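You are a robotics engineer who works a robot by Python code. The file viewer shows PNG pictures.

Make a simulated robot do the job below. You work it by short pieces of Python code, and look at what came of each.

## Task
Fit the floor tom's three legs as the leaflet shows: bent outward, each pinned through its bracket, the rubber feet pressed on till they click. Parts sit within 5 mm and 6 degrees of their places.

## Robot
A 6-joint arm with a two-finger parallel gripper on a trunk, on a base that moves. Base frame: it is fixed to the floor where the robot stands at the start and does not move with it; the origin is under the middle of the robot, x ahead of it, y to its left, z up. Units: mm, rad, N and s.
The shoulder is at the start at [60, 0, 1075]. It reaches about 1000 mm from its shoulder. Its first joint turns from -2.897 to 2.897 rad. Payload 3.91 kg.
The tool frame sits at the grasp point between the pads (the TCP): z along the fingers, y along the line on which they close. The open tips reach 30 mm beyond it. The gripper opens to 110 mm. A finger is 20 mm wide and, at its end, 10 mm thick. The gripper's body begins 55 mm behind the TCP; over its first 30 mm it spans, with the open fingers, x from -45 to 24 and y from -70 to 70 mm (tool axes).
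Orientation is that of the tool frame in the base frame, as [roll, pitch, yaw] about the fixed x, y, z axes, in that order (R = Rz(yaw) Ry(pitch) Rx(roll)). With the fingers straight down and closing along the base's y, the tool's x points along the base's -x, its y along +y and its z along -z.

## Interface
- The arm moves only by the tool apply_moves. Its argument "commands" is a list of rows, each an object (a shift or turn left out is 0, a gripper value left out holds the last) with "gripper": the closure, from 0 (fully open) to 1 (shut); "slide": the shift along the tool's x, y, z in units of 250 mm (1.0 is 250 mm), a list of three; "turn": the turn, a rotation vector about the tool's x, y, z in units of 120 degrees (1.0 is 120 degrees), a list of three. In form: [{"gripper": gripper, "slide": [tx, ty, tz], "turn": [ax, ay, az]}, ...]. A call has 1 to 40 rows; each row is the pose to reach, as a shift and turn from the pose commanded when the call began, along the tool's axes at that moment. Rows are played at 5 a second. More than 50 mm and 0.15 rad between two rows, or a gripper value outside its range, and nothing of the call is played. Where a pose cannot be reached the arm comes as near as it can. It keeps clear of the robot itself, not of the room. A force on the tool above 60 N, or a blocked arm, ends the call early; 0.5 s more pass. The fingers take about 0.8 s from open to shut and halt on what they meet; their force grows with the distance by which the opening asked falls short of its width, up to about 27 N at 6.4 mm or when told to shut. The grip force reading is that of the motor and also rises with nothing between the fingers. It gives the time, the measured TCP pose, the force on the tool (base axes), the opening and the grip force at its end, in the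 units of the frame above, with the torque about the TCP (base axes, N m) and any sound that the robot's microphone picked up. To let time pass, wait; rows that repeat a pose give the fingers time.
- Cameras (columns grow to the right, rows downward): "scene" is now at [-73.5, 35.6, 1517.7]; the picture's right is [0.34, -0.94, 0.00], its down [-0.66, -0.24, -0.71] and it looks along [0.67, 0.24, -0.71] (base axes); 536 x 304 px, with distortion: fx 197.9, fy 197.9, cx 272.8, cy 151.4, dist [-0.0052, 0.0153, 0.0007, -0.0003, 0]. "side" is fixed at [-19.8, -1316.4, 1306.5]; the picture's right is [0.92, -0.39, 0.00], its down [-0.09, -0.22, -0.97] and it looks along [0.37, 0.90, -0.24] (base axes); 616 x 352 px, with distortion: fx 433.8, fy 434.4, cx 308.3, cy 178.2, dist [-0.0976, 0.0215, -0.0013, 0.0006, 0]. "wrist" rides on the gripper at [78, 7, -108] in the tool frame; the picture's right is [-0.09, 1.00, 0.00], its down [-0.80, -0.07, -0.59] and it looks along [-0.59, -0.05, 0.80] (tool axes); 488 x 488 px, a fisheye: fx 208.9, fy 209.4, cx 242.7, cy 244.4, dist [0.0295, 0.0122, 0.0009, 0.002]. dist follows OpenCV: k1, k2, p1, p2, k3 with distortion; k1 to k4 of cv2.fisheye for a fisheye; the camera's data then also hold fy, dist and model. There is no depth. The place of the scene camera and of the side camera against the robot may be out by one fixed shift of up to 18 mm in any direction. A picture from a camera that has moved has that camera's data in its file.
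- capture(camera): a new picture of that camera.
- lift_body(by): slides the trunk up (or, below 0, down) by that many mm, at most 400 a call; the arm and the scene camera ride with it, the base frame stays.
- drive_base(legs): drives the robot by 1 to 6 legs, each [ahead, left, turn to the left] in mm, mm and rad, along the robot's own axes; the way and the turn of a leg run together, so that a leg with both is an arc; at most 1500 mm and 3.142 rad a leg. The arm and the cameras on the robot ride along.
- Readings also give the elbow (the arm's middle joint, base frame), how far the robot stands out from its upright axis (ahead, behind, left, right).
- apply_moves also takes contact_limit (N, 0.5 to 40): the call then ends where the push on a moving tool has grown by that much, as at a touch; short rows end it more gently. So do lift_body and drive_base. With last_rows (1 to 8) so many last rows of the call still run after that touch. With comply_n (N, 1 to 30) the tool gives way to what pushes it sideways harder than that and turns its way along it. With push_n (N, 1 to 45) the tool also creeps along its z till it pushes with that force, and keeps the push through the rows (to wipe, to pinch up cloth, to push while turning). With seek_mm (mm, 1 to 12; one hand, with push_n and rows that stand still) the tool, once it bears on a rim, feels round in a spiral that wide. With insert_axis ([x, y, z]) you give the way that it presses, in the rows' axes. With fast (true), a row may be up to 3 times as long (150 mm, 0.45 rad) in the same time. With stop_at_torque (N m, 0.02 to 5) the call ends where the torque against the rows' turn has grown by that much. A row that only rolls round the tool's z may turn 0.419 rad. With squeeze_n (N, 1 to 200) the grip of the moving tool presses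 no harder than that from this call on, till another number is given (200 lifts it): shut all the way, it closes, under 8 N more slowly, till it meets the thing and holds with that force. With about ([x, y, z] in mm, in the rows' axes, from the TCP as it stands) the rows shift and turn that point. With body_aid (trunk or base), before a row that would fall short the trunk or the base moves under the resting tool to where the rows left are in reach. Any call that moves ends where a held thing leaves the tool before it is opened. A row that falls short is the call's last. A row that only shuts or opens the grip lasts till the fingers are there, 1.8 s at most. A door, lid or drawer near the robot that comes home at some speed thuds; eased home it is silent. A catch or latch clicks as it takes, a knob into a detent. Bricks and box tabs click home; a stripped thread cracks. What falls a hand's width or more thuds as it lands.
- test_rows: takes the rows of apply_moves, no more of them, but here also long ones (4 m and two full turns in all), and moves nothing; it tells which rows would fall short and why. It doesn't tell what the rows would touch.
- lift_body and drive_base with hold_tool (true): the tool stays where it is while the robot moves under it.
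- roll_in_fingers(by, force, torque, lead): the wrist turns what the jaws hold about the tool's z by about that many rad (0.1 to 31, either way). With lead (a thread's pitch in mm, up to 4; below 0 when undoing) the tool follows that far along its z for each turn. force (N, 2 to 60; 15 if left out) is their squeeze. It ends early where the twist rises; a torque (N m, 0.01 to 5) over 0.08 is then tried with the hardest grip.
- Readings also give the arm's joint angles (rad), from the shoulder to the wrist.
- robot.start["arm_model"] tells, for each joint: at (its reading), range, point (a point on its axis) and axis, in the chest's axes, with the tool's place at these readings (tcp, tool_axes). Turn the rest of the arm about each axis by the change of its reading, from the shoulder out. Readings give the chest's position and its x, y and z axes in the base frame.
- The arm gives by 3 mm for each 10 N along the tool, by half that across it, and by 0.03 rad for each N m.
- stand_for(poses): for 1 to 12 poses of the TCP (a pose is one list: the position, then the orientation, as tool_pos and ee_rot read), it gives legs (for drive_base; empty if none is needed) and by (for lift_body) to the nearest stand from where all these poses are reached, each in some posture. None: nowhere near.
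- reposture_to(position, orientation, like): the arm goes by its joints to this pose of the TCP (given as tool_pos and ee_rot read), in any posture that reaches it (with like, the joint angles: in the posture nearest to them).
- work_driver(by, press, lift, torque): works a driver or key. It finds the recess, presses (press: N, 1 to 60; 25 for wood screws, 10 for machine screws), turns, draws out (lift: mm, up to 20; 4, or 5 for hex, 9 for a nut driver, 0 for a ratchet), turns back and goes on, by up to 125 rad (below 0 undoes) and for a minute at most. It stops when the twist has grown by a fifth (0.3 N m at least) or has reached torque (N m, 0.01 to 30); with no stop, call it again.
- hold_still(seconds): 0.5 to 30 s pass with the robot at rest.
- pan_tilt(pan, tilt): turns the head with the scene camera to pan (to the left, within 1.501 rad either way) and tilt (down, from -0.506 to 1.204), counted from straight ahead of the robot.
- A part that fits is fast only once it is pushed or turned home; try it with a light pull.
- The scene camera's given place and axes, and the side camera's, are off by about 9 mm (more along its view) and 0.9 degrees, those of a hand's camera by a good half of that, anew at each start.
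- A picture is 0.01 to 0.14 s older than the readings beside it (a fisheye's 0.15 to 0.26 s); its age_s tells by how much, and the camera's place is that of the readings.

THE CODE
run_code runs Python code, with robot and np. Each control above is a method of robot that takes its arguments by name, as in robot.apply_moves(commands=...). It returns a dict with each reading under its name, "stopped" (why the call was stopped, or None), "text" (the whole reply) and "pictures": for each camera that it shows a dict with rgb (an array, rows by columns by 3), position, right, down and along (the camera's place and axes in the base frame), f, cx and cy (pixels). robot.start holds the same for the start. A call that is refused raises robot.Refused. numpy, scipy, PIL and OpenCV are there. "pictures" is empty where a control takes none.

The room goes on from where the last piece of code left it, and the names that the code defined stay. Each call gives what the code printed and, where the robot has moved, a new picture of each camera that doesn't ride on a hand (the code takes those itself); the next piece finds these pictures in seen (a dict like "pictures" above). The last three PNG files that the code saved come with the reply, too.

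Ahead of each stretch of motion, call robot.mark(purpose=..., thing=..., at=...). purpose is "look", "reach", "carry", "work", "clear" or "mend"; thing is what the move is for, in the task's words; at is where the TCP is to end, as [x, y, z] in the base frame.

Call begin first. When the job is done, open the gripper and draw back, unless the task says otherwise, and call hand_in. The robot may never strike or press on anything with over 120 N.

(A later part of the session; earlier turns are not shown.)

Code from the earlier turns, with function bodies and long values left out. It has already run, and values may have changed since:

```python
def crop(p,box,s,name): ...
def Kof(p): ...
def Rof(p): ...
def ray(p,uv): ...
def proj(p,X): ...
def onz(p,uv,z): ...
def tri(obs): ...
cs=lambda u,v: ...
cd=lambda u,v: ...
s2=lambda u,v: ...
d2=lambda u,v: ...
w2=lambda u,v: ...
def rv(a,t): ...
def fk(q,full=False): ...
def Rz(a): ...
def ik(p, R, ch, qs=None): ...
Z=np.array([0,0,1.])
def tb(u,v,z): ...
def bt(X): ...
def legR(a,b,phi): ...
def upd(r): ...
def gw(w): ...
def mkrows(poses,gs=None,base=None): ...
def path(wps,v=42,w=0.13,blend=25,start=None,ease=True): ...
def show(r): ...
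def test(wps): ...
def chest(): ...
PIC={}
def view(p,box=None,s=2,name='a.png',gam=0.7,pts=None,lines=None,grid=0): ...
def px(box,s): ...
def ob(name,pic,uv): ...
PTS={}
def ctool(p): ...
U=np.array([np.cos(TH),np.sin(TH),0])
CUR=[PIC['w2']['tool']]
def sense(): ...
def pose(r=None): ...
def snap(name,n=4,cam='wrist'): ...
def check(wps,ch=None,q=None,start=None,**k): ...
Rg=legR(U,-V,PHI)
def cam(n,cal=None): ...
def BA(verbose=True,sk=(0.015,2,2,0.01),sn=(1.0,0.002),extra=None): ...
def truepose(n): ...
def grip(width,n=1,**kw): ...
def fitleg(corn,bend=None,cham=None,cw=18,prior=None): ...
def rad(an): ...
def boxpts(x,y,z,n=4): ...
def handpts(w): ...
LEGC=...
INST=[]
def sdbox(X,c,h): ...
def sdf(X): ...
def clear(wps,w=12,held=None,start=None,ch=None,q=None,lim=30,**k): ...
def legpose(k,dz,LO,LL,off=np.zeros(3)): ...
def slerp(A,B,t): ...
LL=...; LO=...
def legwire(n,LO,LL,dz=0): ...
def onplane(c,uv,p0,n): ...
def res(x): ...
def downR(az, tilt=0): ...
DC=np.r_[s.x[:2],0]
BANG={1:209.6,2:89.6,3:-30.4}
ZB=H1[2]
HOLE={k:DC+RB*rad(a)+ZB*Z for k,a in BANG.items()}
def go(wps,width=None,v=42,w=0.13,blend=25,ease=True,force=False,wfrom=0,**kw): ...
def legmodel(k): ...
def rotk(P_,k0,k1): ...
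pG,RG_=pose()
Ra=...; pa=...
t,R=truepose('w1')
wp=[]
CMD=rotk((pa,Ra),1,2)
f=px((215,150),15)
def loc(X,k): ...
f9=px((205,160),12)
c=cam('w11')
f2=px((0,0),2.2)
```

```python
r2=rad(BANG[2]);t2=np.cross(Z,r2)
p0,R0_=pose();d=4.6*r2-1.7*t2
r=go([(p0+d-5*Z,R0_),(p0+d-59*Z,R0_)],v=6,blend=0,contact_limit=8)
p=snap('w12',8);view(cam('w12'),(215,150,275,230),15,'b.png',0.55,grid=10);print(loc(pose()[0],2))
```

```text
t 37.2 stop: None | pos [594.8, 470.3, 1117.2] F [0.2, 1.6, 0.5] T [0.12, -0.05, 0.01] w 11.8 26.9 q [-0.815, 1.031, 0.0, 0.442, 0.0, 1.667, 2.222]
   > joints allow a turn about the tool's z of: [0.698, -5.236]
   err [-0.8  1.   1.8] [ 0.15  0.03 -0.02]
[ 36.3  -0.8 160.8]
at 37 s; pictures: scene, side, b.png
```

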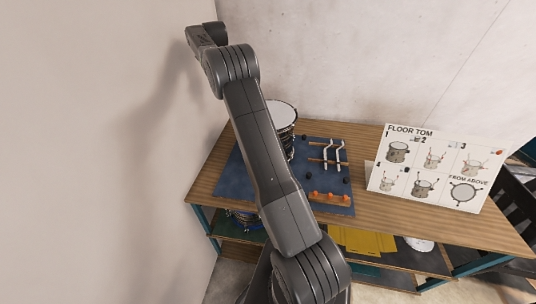

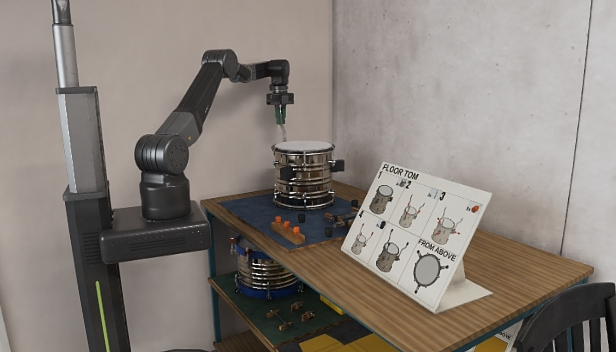

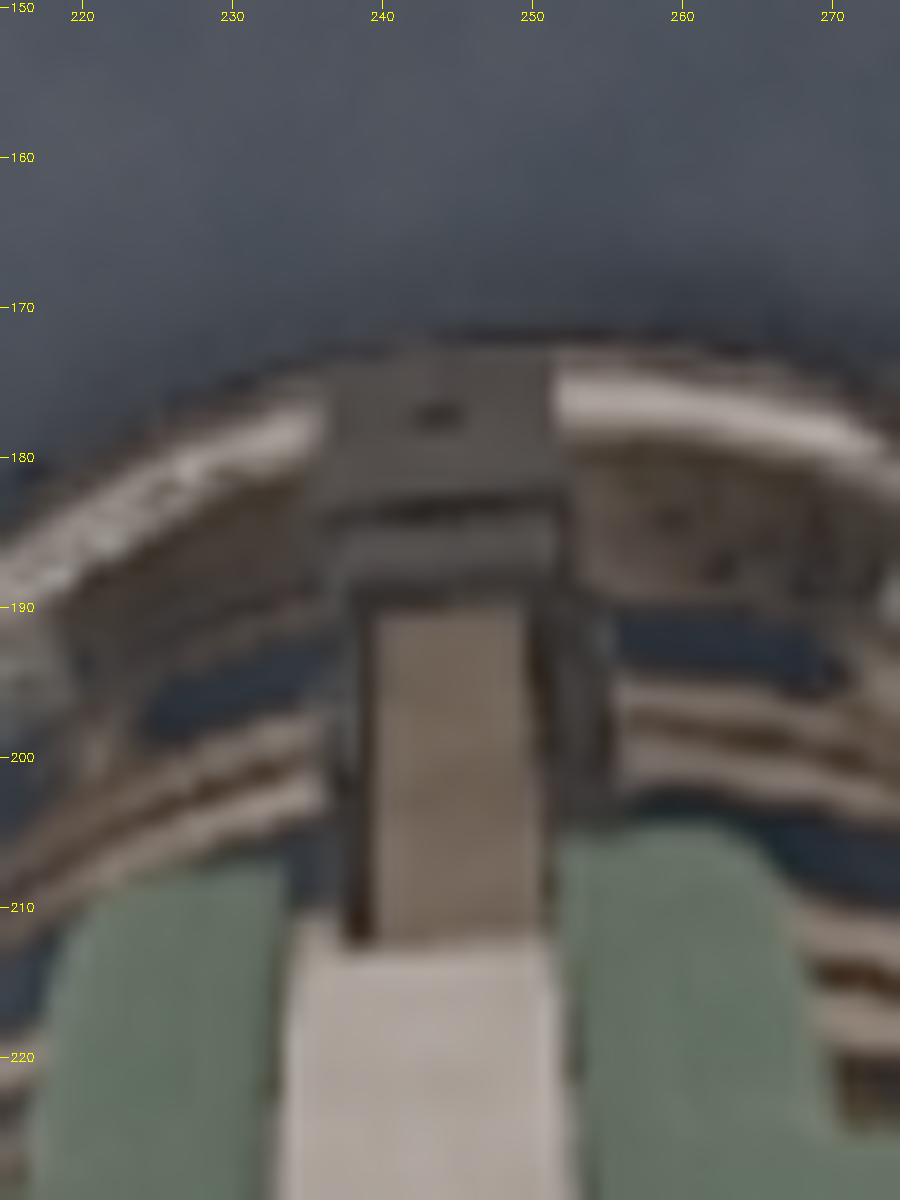

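```python
robot.mark(purpose='clear',thing='first leg',at=(pose()[0]+75*Z).tolist())
grip(40)
p=snap('w13',6)
p0,R0_=pose();INST[:]=[2]
G2=tb(680,-105.9,802.5)-17*Rg[:,2]
wp=[(p0+80*Z,R0_),(tb(640,250,1200),slerp(R0_,Rg,.3)),(tb(640,-60,1080),slerp(R0_,Rg,.8)),(G2+70*Z,Rg),(G2,Rg)]
clear(wp,w=40,blend=15)
```

```text
t 38.2 stop: None | pos [594.3, 471.2, 1117.2] F [0.5, 0.9, -0.5] T [-0.01, 0.02, 0.02] w 39.8 0.2 q [-0.813, 1.04, 0.0, 0.429, 0.003, 1.679, 2.22]
   > mean force: [-0.12, 0.78, 1.63]
   > joints allow a turn about the tool's z of: [0.698, -5.236]
rows 22 margin 0.1 step 0.17 q [-0.129  1.418  0.     0.574 -0.021  1.638 -0.039] {('fing', 'leg2'): (10.3, 0), ('cam', 'wall'): (26.9, 0), ('fing', 'mat'): (5.3, 21), ('fing', 'table'): (16.3, 21)}
at 38 s; pictures: scene, side
```

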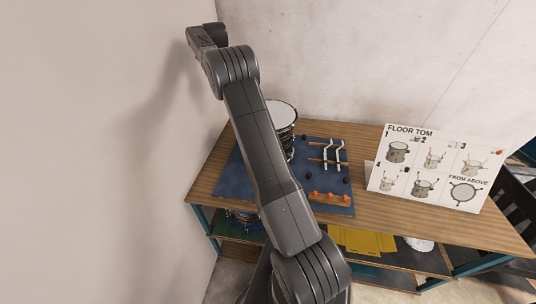

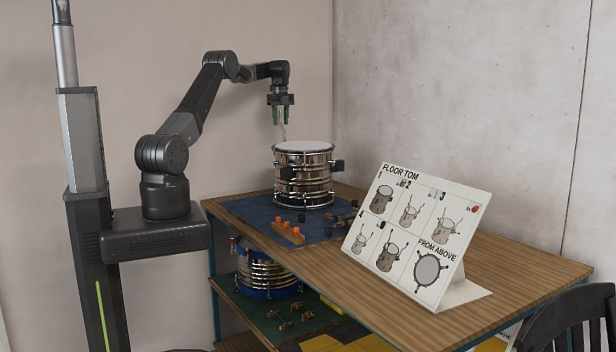

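```python
robot.mark(purpose='reach',thing='second leg',at=G2.tolist())
wp=[(p0+70*Z-15*r2,R0_),(tb(640,230,1190),slerp(R0_,Rg,.3)),(tb(640,-60,1070),slerp(R0_,Rg,.8)),(G2+75*Z,Rg),(G2+35*Z,Rg)]
r=go(wp,blend=15)
p=snap('w14');view(cam('w14'),s=2.2,pts=list(PTS.values()))
if not r['stopped'] and np.linalg.norm(pose()[0]-wp[-1][0])<6:
    go([(G2,Rg)],v=25);grip(0)
    p=snap('w15');view(cam('w15'),(200,60,280,160),11,'b.png',grid=10,lines=legwire('w15',LO,LL,0)[:2]);view(cam('w15'),(110,40,370,290),4,'c.png',grid=10)
```

```text
t 43.5 stop: None | pos [692.6, 13.8, 851.8] F [0.8, -0.1, 0.7] T [-0.02, -0.01, -0.01] w 39.8 0.0 q [-0.131, 1.353, 0.0, 0.609, -0.016, 1.663, -0.031]
   > joints allow a turn about the tool's z of: [2.967, -2.967]
   err [-3.7  0.7 -1.1] [-0.06 -0.13 -0.36]
t 44.6 stop: None | pos [697.8, 13.1, 817.0] F [0.0, 1.2, -0.2] T [0.0, 0.05, 0.01] w 39.8 0.1 q [-0.129, 1.419, 0.0, 0.564, -0.021, 1.644, -0.038]
   > joints allow a turn about the tool's z of: [2.967, -2.967]
   err [ 1.1  0.7 -0.1] [ 0.09 -0.08  0.05]
t 45.4 stop: None | pos [697.9, 12.8, 817.0] F [-0.7, -1.1, 0.6] T [-0.04, 0.01, 0.03] w 11.4 26.9 q [-0.127, 1.422, 0.0, 0.559, -0.016, 1.651, -0.045]
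   > mean force: [0.03, -0.23, 0.45]
   > joints allow a turn about the tool's z of: [2.967, -2.967]
at 45 s; pictures: scene, side, a.png, b.png, c.png
```

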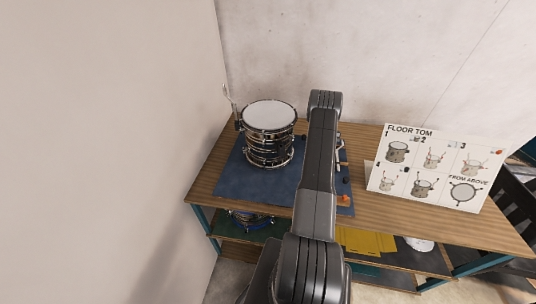

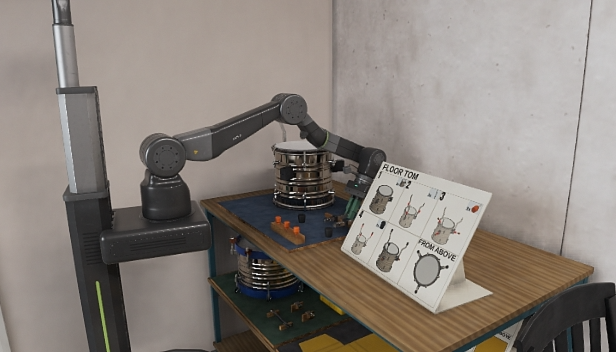

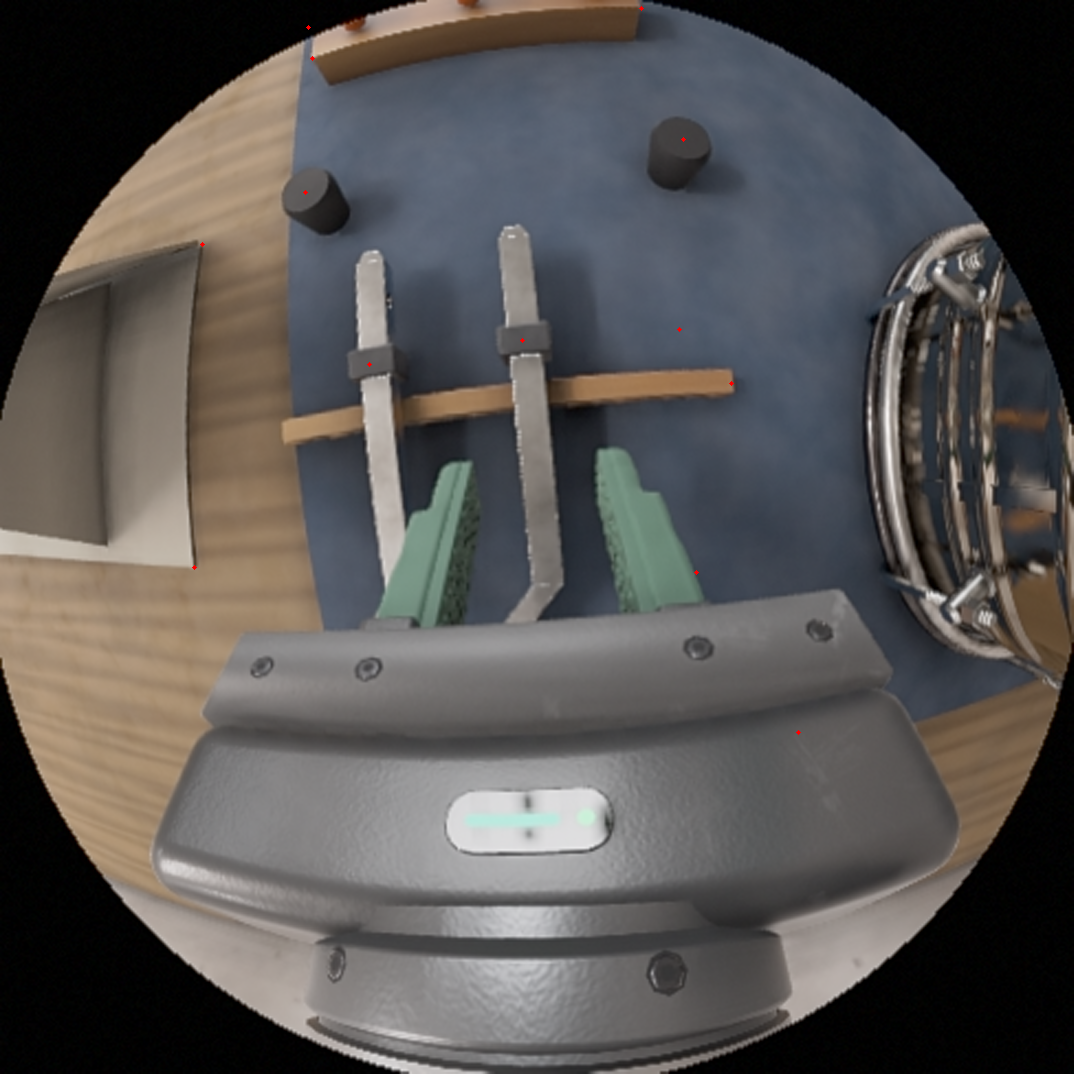

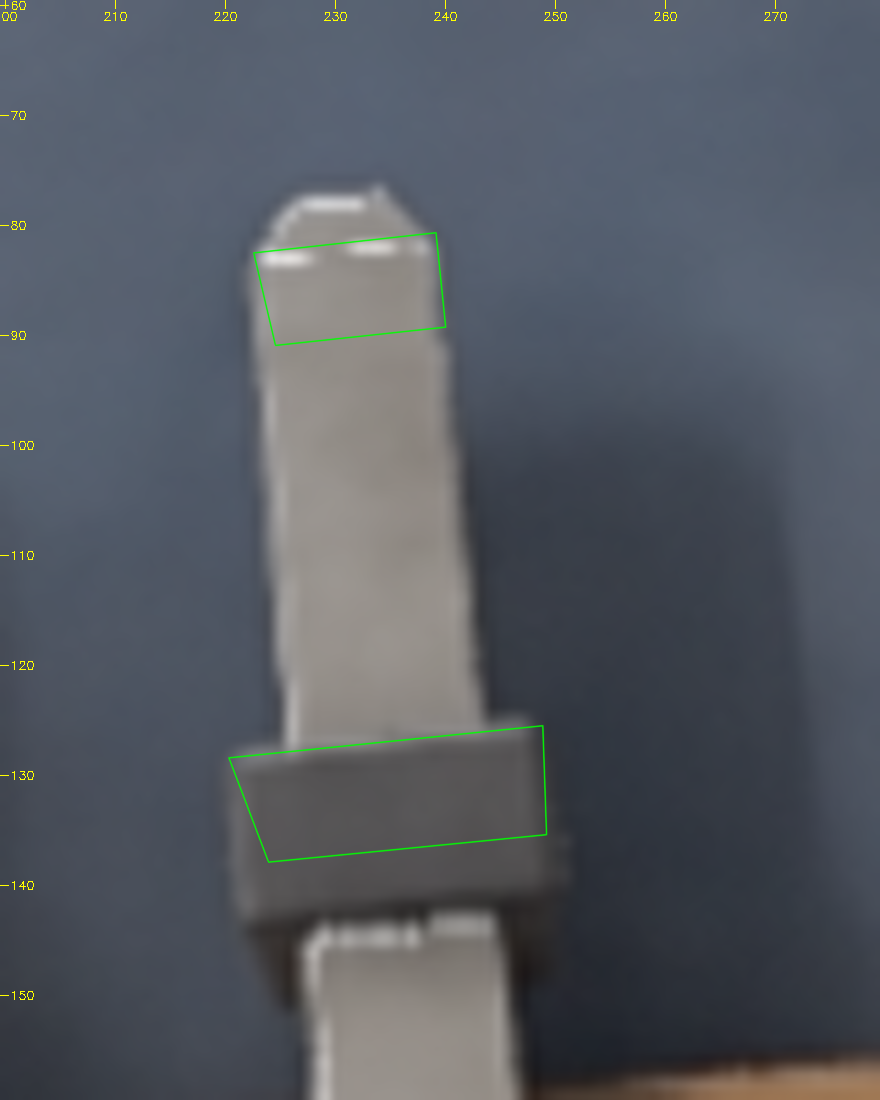

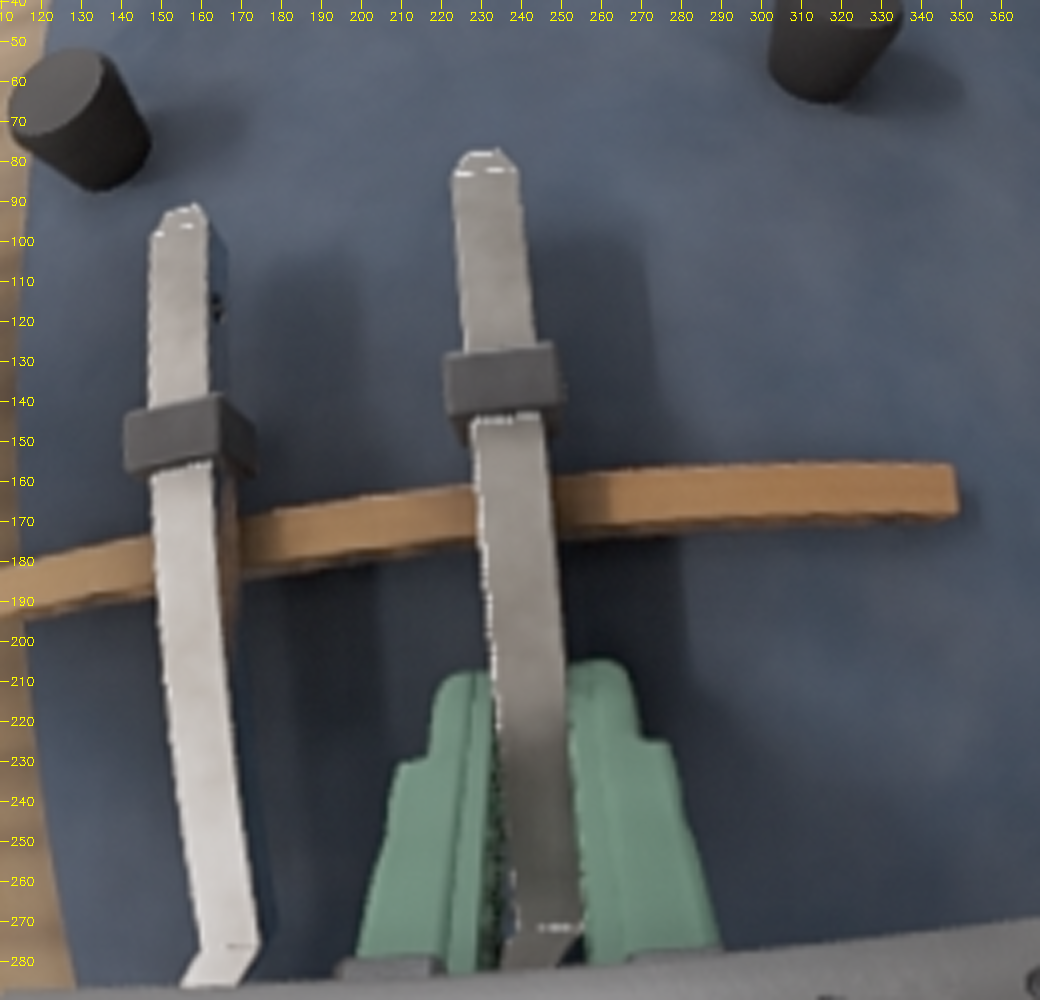

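```python
p3,R3=legpose(3,45+28,LO,LL)
wp=[(G2+70*Z-5*U,Rg),(tb(700,-60,1000),slerp(Rg,R3,.5)),(p3+15*Z+30*rad(-90),R3),(p3,R3)]
clear(wp,held=LO+LEGC@LL.T);clear(wp+[legpose(3,0,LO,LL)])
```

```text
rows 19 margin 0.33 step 0.12 q [-0.124  0.895  0.     0.881  1.125  1.048 -1.538] {('fing', 'mat'): (19.1, 0), ('held', 'drum'): (24.7, 18), ('held', 'B3'): (28.0, 18)}
rows 20 margin 0.33 step 0.12 q [-0.117  0.988  0.     0.92   1.198  1.002 -1.682] {('fing', 'mat'): (19.6, 0), ('fing', 'drum'): (5.3, 19), ('body', 'drum'): (16.5, 19)}
at 45 s; pictures: none, as the robot has not moved
```

```python
robot.mark(purpose='carry',thing='second leg',at=legpose(3,0,LO,LL)[0].tolist())
r=go(wp)
p=snap('w16',6);view(cam('w16'),s=2.2,pts=list(PTS.values()),lines=legmodel(2))
view(cam('w16'),(185,20,285,160),9,'b.png',0.6,grid=10)
```

```text
t 49.7 stop: None | pos [756.5, 221.9, 1103.5] F [0.0, -0.5, -3.2] T [-0.03, 0.03, 0.01] w 11.4 27.2 q [-0.129, 0.892, 0.0, 0.888, 1.121, 1.042, -1.541]
   > joints allow a turn about the tool's z of: [4.538, -1.396]
   err [-2.2  1.9 -1.7] [-0.32 -0.    0.12]
at 50 s; pictures: scene, side, a.png, b.png
```

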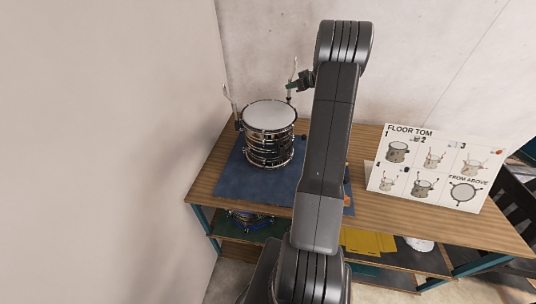

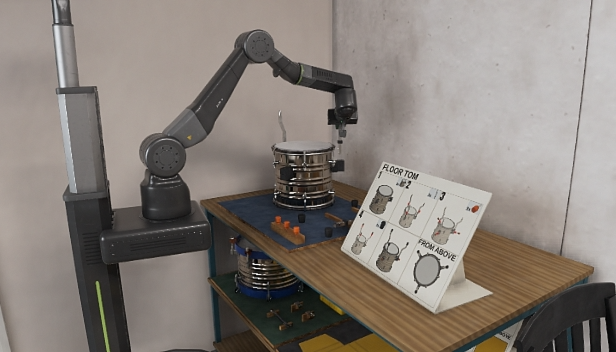

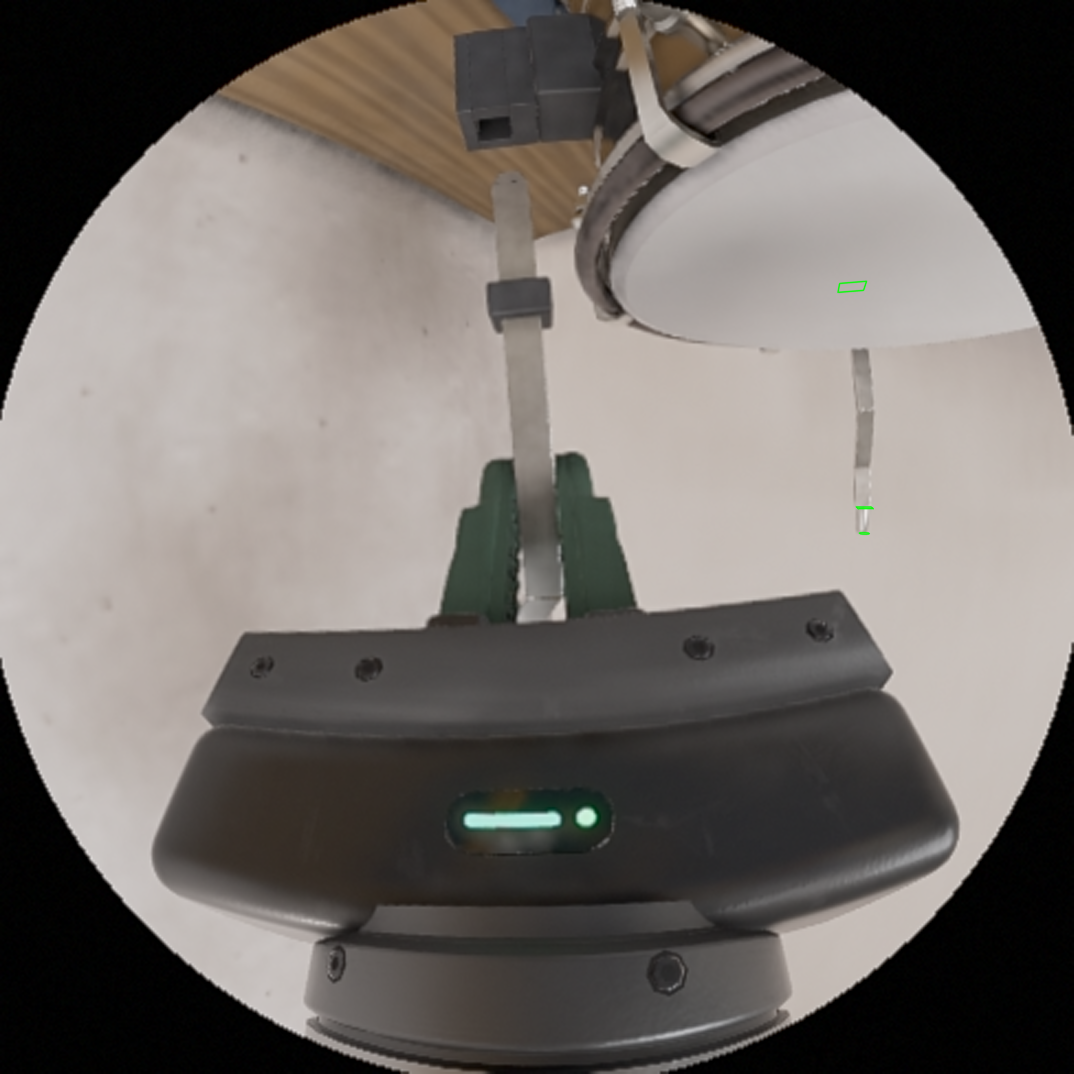

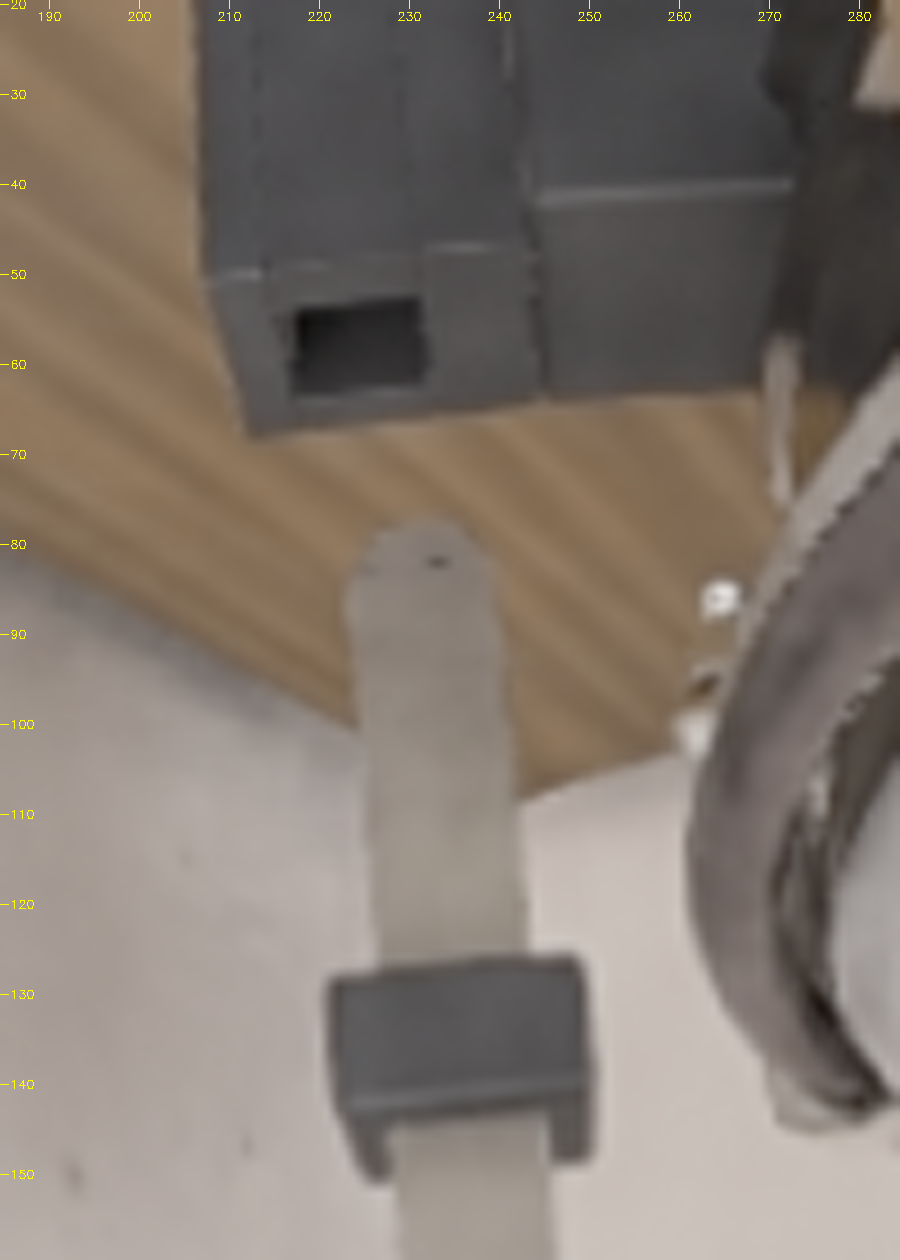

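```python
print('B1 ref',{n:loc(PTS[n],1).tolist() for n in ('o1b','o1a','h1d','h1c','h1b','h1a','o1c')})
f=px((185,20),9);c=cam('w16')
B=dict(o3b=(205,279),o3a=(245,440),h3d=(282,309),h3c=(423,294),h3b=(430,386),h3a=(293,400),o3c=(530,245))
Y=np.array([onz(c,f(*uv),ZB) for uv in B.values()]);print(loc(Y,3).tolist())
ref=np.array([loc(PTS[n.replace('3','1')],1) for n in B]);dd=(loc(Y,3)-ref);print(dd.mean(0))
a=ref[:,:2]-ref[:,:2].mean(0);b=loc(Y,3)[:,:2];b=b-b.mean(0);za=a[:,0]+1j*a[:,1];zb_=b[:,0]+1j*b[:,1];k=(za.conj()@zb_)/(za.conj()@za);print('scale',abs(k),'rot',np.degrees(np.angle(k)))
for n,uv in B.items(): ob(n,'w16',f(*uv))
r3=rad(BANG[3]);t3=np.cross(Z,r3);off=dd.mean(0)[0]*r3+dd.mean(0)[1]*t3
t,R=pose();print('tip',loc(t+R@(LO-45*LL[:,0]),3))
if np.linalg.norm(off)<8:
    CMD=legpose(3,45+4,LO,LL,off);go([CMD],v=20)
    p=snap('w17');view(cam('w17'),(200,40,275,150),11,'a.png',0.6,grid=10)
    view(cam('w17'),(200,40,275,150),11,'b.png',0.6,grid=10,lines=legwire('w17',LO,LL,4))
```

```text
B1 ref {'o1b': [11.8, -12.0, -0.1], 'o1a': [11.7, 12.0, -0.1], 'h1d': [6.4, -6.0, -0.0], 'h1c': [-6.1, -6.2, 0.0], 'h1b': [-6.4, 6.0, 0.0], 'h1a': [6.2, 6.1, -0.0], 'o1c': [-15.5, -12.1, -0.0]}
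[[13.2, -8.5, 0.0], [13.7, 15.1, 0.0], [7.4, -3.1, 0.0], [-4.9, -2.8, 0.0], [-4.4, 10.3, 0.0], [8.3, 10.0, 0.0], [-14.3, -7.9, 0.0]]
[1.557 3.614 0.029]
scale 1.0068762676140446 rot -2.1075206136029196
tip [-2.5  0.4 26.2]
t 50.7 stop: None | pos [763.2, 224.8, 1082.8] F [1.0, 0.6, -2.4] T [-0.03, 0.02, 0.0] w 11.4 26.8 q [-0.126, 0.932, 0.0, 0.881, 1.15, 1.031, -1.583]
   > joints allow a turn about the tool's z of: [4.538, -1.396]
   err [ 0.8 -0.3  0.5] [ 0.15 -0.15  0.15]
at 51 s; pictures: scene, side, a.png, b.png
```

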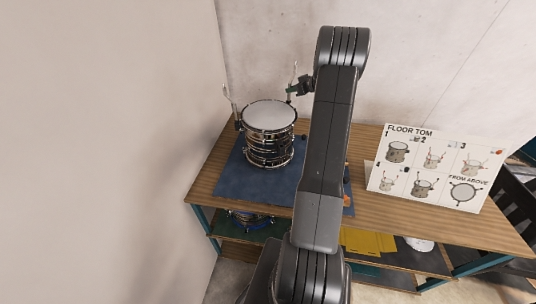

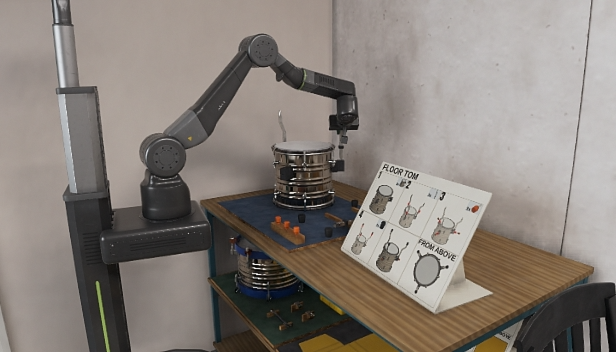

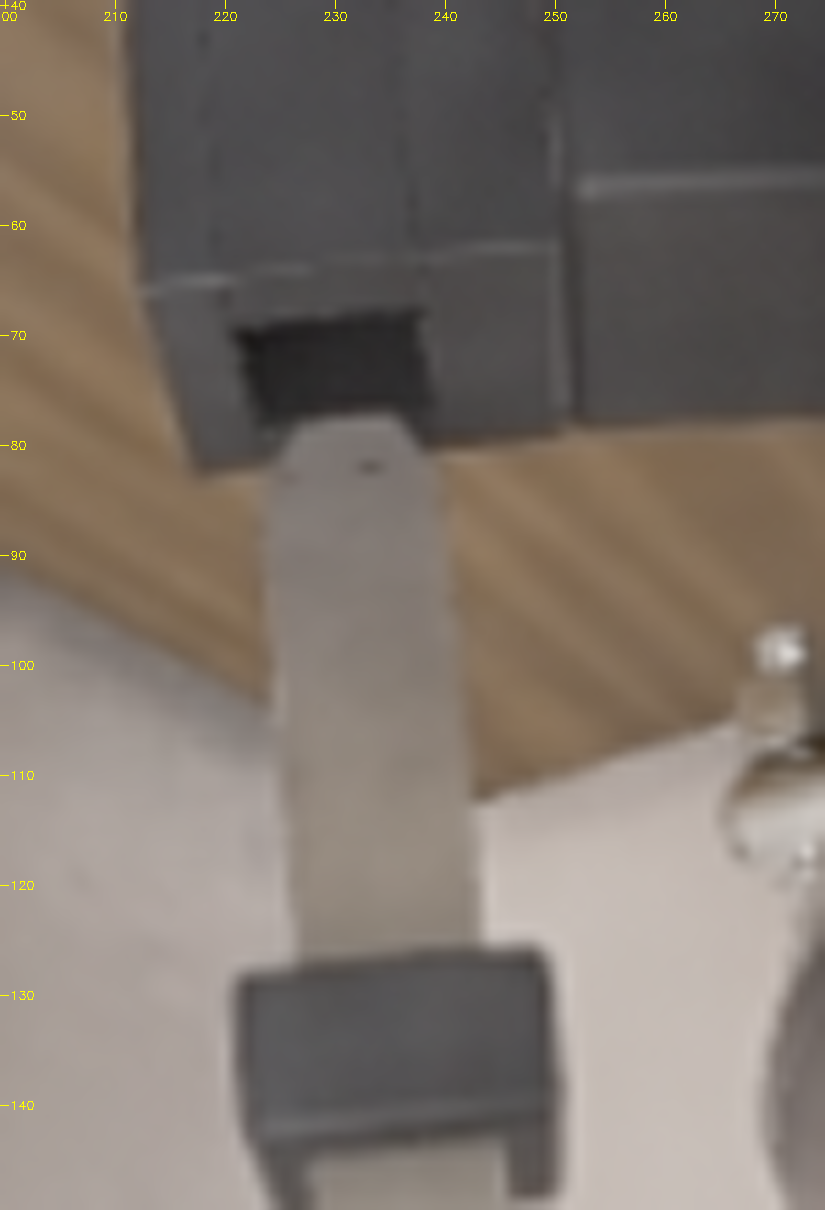

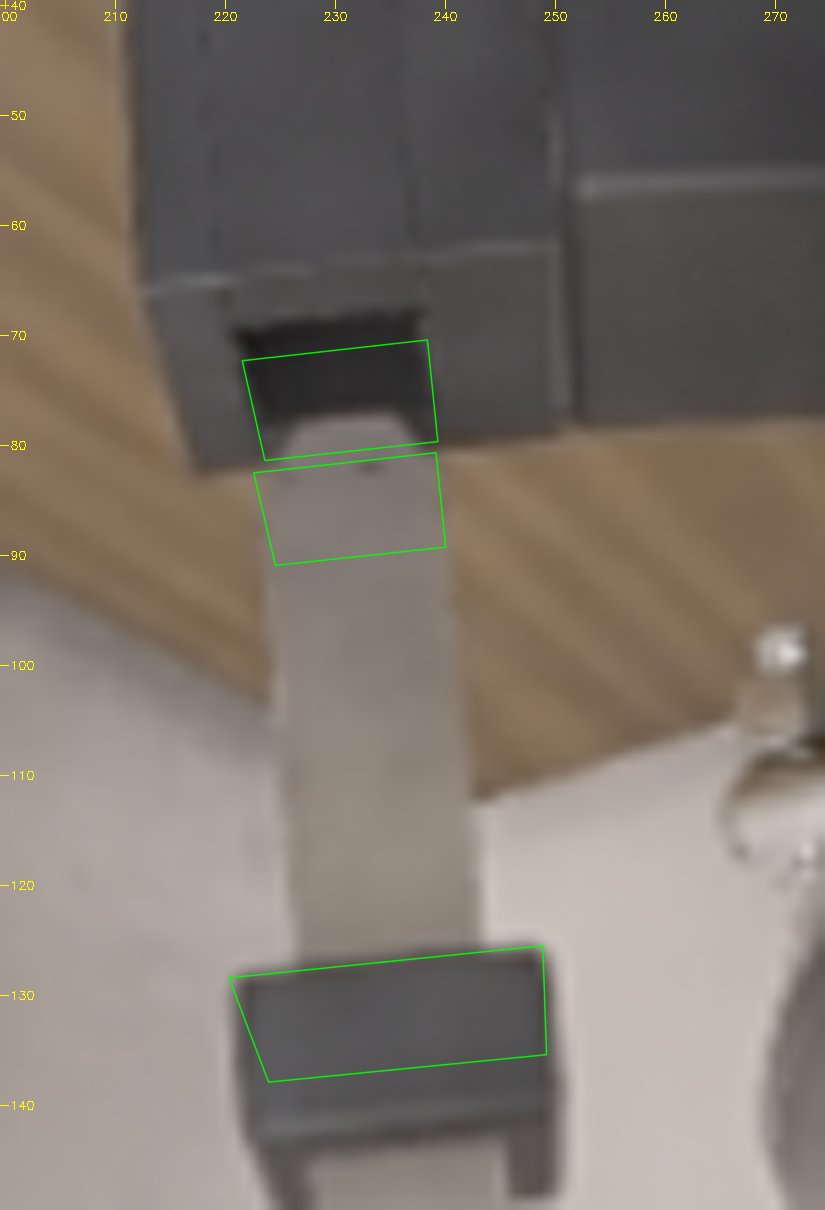

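```python
CUR[0]=CMD;d=0.5*r3-1.0*t3
r=go([(CMD[0]+d-2*Z,CMD[1]),(CMD[0]+d-53*Z,CMD[1])],v=6,blend=0,contact_limit=9)
p=snap('w18');view(cam('w18'),(180,50,300,170),9,'a.png',0.6,grid=10);t,R=pose();print(loc(t+R@LO,3))
```

```text
t 53.9 stop: stopped in row 11: the force on the tool changed by as much as was asked; the commanded pose now lies on the row's line, as far along as the tool got | pos [764.2, 221.7, 1033.6] F [-0.2, -0.3, 1.0] T [0.01, 0.02, 0.0] w 11.4 27.0 q [-0.117, 0.995, 0.0, 0.901, 1.197, 1.007, -1.676]
   > joints allow a turn about the tool's z of: [4.538, -1.222]
   > stopped in row 11: the force on the tool changed by as much as was asked; the commanded pose now lies on the row's line, as far along as the tool got
   err [1.6 0.1 5.2] [ 0.19 -0.15  0.22]
[3.6 3.6 1.2]
at 54 s; pictures: scene, side, a.png
```

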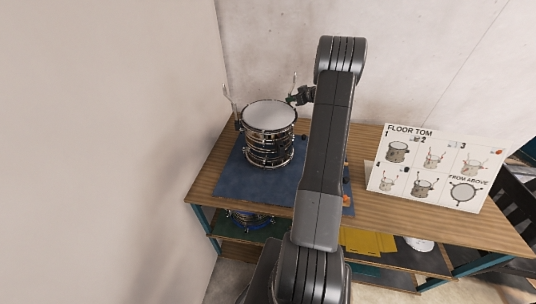

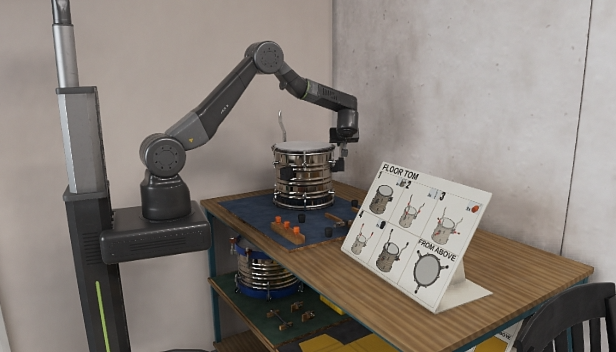

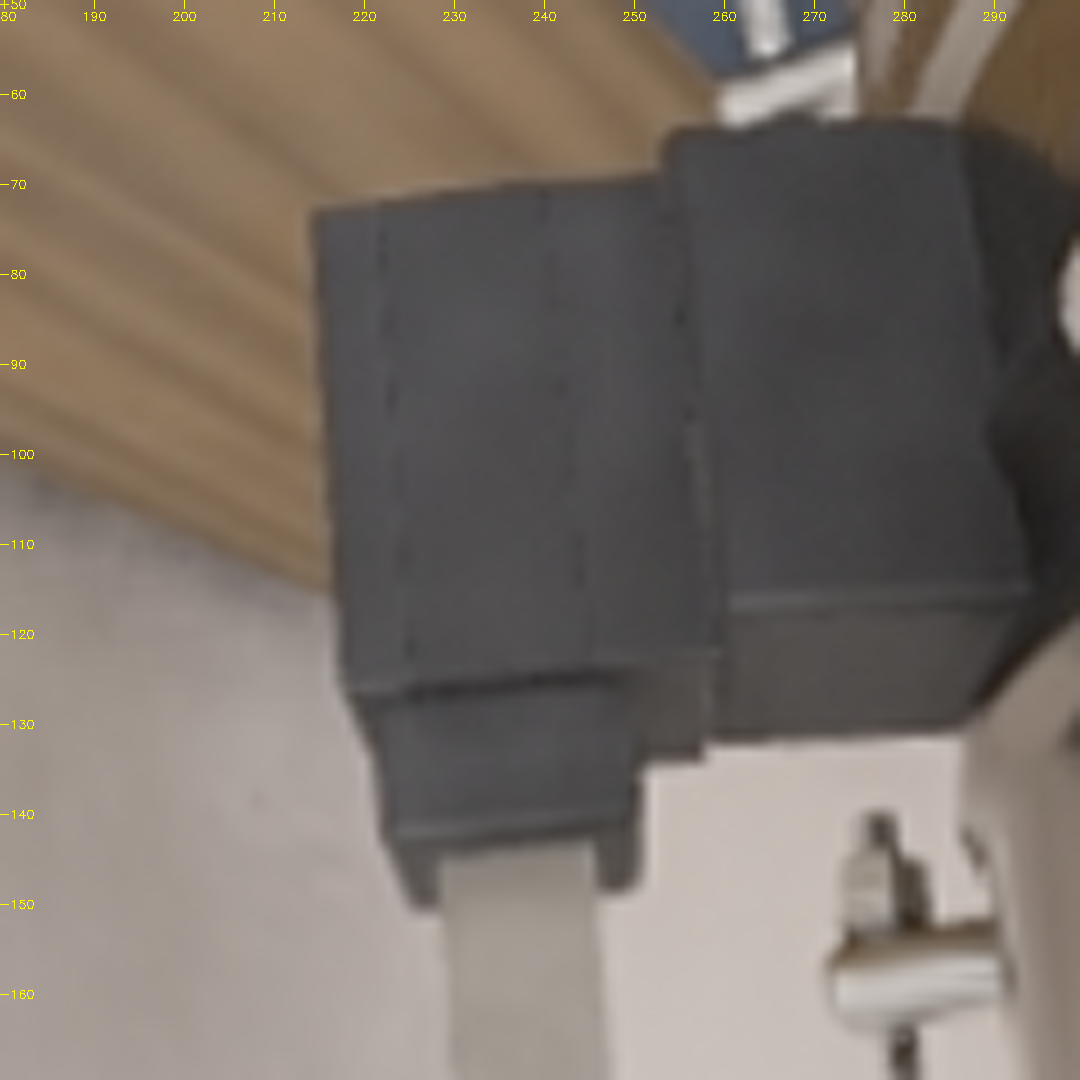

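```python
HOLE[3]=HOLE[3]+2.5*r3+3.3*t3;HOLE[2]=HOLE[2]+3*r2-0.5*t2
p0,R0_=pose()
robot.mark(purpose='clear',thing='second leg',at=(p0-60*R0_[:,2]).tolist())
grip(22)
p0,R0_=pose();INST[:]=[2,3]
G3=tb(680,-166.2,802.5)-17*Rg[:,2]
wp=[(p0-50*t3+8*Z,R0_),(tb(715,-80,975),slerp(R0_,Rg,.5)),(G3+70*Z,Rg),(G3+35*Z,Rg)]
clear(wp+[(G3,Rg)],w=22,blend=15)
```

```text
t 54.6 stop: None | pos [764.2, 222.6, 1035.0] F [0.1, 0.3, 0.4] T [-0.01, -0.03, -0.02] w 21.6 0.0 q [-0.12, 0.991, 0.0, 0.908, 1.199, 0.995, -1.674]
   > mean force: [-0.02, -0.28, 0.02]
   > joints allow a turn about the tool's z of: [4.538, -1.222]
rows 19 margin 0.29 step 0.14 q [-0.047  1.447  0.     0.509 -0.06   1.671 -0.117] {('fing', 'drum'): (5.7, 0), ('fing', 'leg3'): (1.5, 0), ('body', 'drum'): (19.7, 0), ('fing', 'mat'): (5.3, 18), ('fing', 'table'): (16.3, 18)}
at 55 s; pictures: scene, side
```

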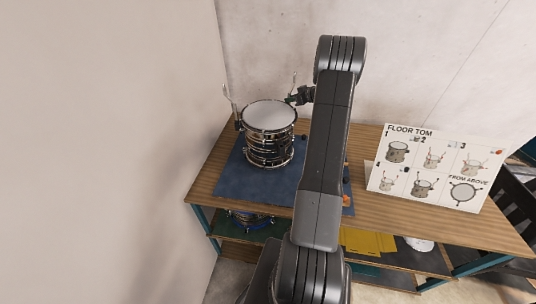

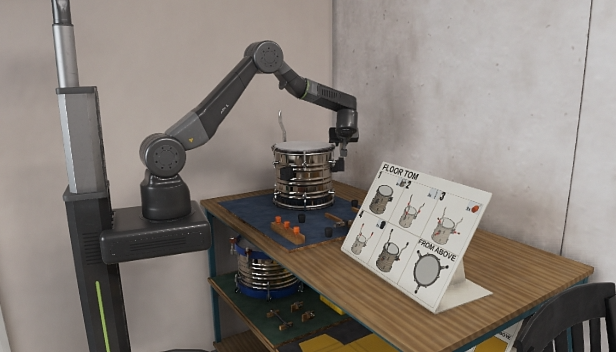

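```python
robot.mark(purpose='reach',thing='third leg',at=G3.tolist())
r=go(wp,blend=15,width=40,wfrom=4)
p=snap('w19');view(cam('w19'),s=2.2,pts=list(PTS.values()))
if not r['stopped'] and np.linalg.norm(pose()[0]-wp[-1][0])<6:
    go([(G3,Rg)],v=25);grip(0)
    p=snap('w20');view(cam('w20'),(200,60,280,160),11,'b.png',grid=10,lines=legwire('w20',LO,LL,0)[:2])
    p1,R1=legpose(1,45+8,LO,LL)
    wp=[(G3+70*Z-5*U,Rg),(tb(580,-80,1020),slerp(Rg,R1,.45)),(p1+35*Z+25*rad(250),R1),(p1,R1)]
    clear(wp,held=LO+LEGC@LL.T)
```

```text
t 58.6 stop: None | pos [707.9, -48.9, 852.5] F [-0.1, -0.5, -0.3] T [0.01, 0.02, 0.01] w 40.2 0.1 q [-0.044, 1.396, 0.0, 0.517, -0.061, 1.714, -0.12]
   > joints allow a turn about the tool's z of: [3.142, -2.793]
   err [ 1.8 -2.7  2. ] [ 0.04 -0.07 -0.06]
t 59.9 stop: None | pos [705.7, -47.4, 815.8] F [0.2, -0.3, 0.6] T [0.0, 0.0, 0.0] w 40.2 0.0 q [-0.047, 1.447, 0.0, 0.513, -0.059, 1.663, -0.115]
   > joints allow a turn about the tool's z of: [2.967, -2.793]
   err [-0.5  0.2 -1.6] [ 0.03 -0.12 -0.01]
t 60.8 stop: None | pos [705.3, -46.5, 815.1] F [-0.5, -0.8, 1.5] T [0.02, 0.08, -0.01] w 11.9 26.6 q [-0.047, 1.447, 0.0, 0.515, -0.058, 1.663, -0.115]
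   > mean force: [-0.02, 0.0, 0.28]
   > joints allow a turn about the tool's z of: [2.967, -2.793]
rows 19 margin 0.31 step 0.25 q [-0.881  0.656  0.     1.757 -1.103  1.334  2.401] {('fing', 'table'): (27.3, 0), ('fing', 'mat'): (16.3, 0), ('held', 'B1'): (8.0, 18), ('held', 'drum'): (24.7, 18)}
at 61 s; pictures: scene, side, a.png, b.png
```

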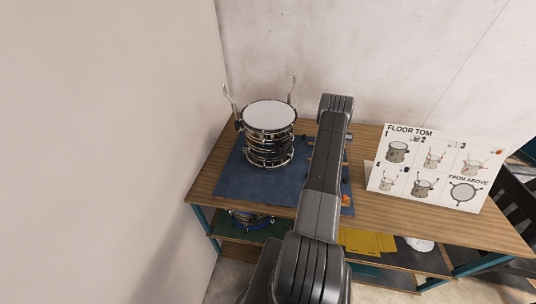

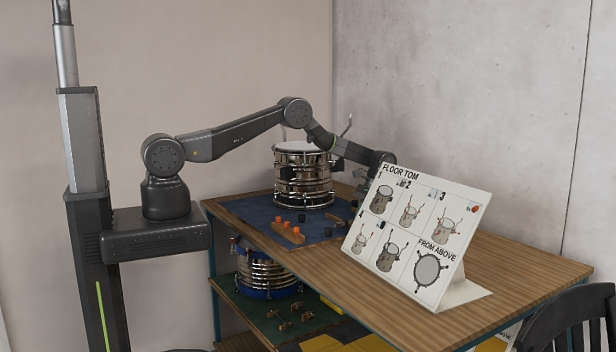

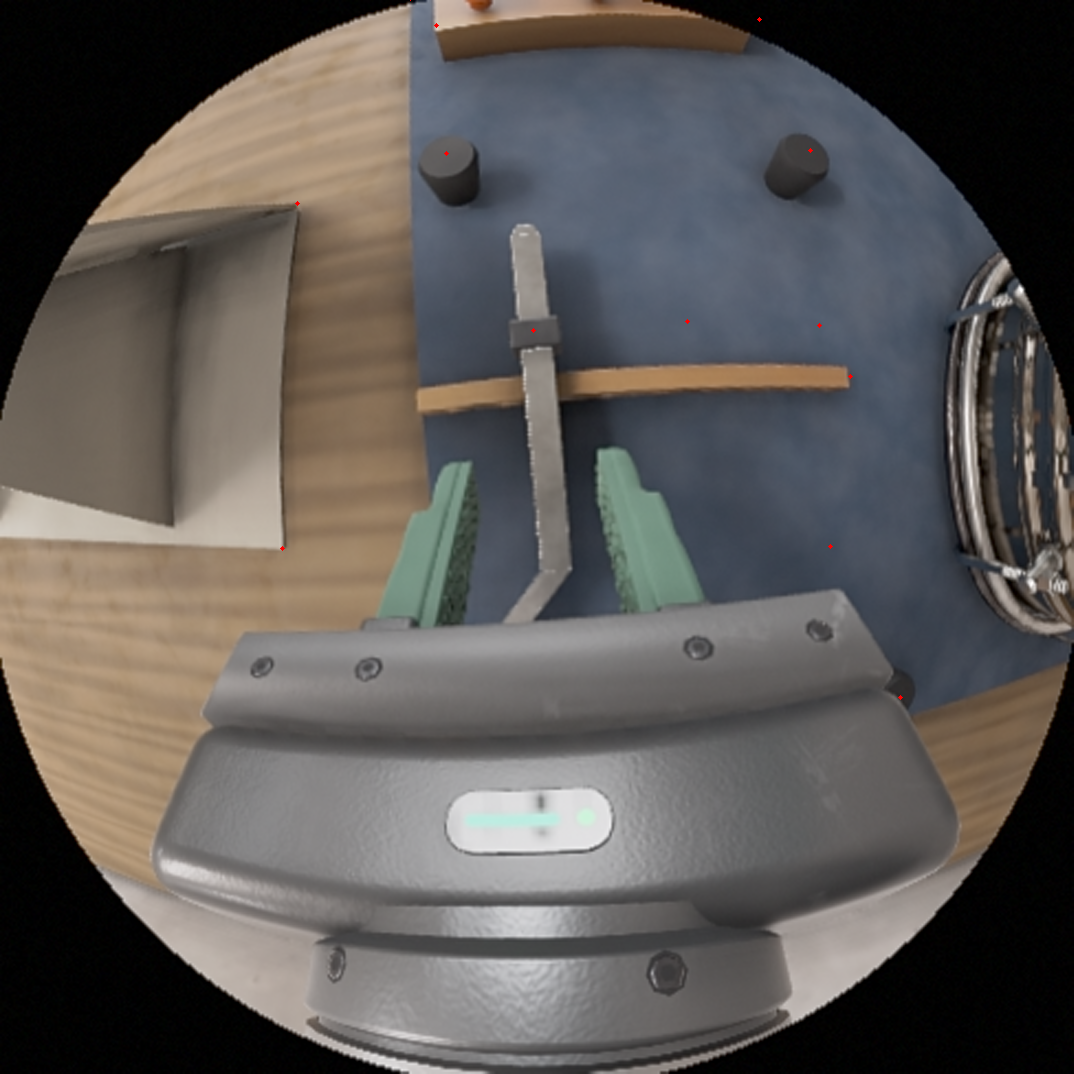

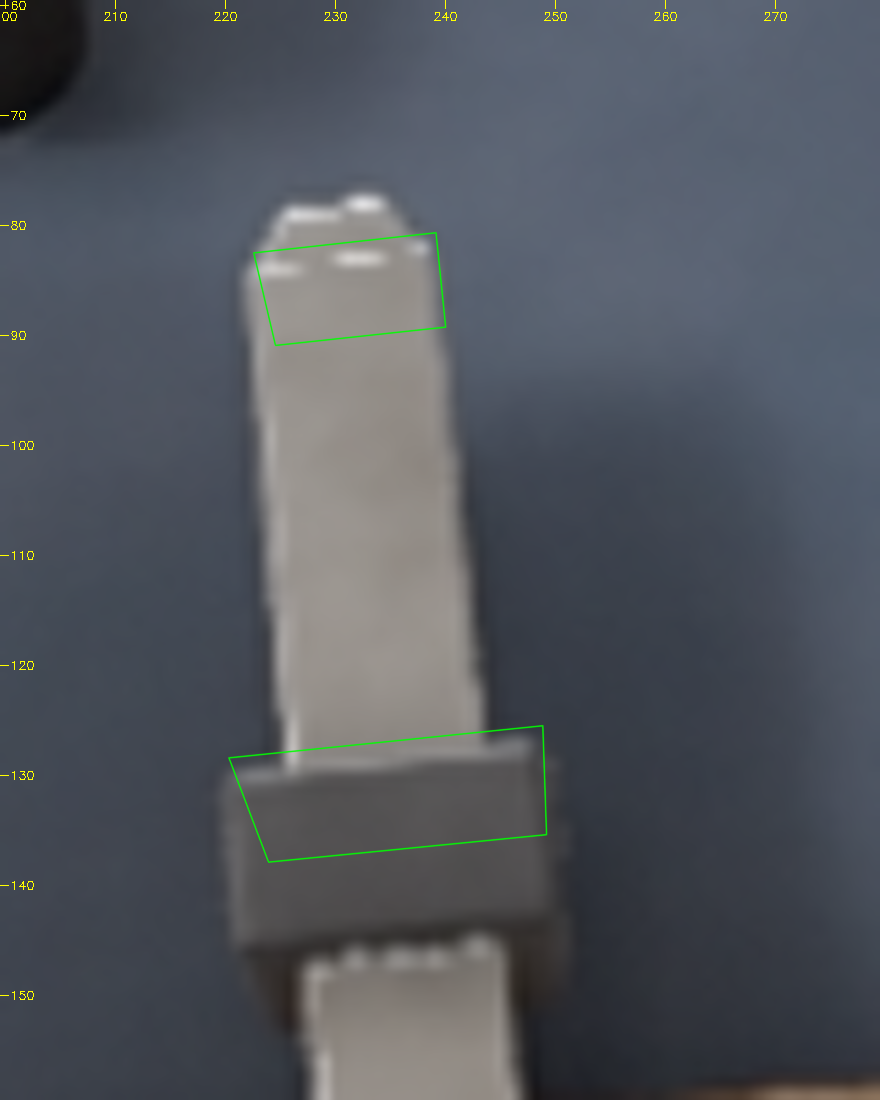

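```python
LO3=LO+1.9*LL[:,0]-1.0*LL[:,2]+0.2*LL[:,1]
p1,R1=legpose(1,45+8,LO3,LL)
wp=[(G3+70*Z-5*U,Rg),(tb(580,-80,1020),slerp(Rg,R1,.45)),(p1+40*Z+20*rad(250),R1),(p1,R1)]
robot.mark(purpose='carry',thing='third leg',at=legpose(1,0,LO3,LL)[0].tolist())
r=go(wp)
p=snap('w21',6);view(cam('w21'),(200,40,275,150),11,'a.png',0.6,grid=10)
t,R=pose();print(loc(t+R@(LO3-45*LL[:,0]),1))
view(cam('w21'),(200,40,275,150),11,'b.png',0.6,grid=10,lines=legwire('w21',LO3,LL,8))
view(cam('w21'),(80,25,200,135),10,'c.png',0.7,grid=10)
```

```text
t 65.1 stop: None | pos [498.7, 200.7, 1084.4] F [-0.1, 0.4, -2.6] T [0.06, 0.02, 0.0] w 11.8 27.1 q [-0.874, 0.66, 0.0, 1.759, -1.105, 1.326, 2.398]
   > joints allow a turn about the tool's z of: [0.524, -5.411]
   err [-1.8 -1.7 -0.8] [-0.11  0.34  0.07]
[ 3.2 -0.1  7.1]
at 65 s; pictures: scene, side, a.png, b.png, c.png
```

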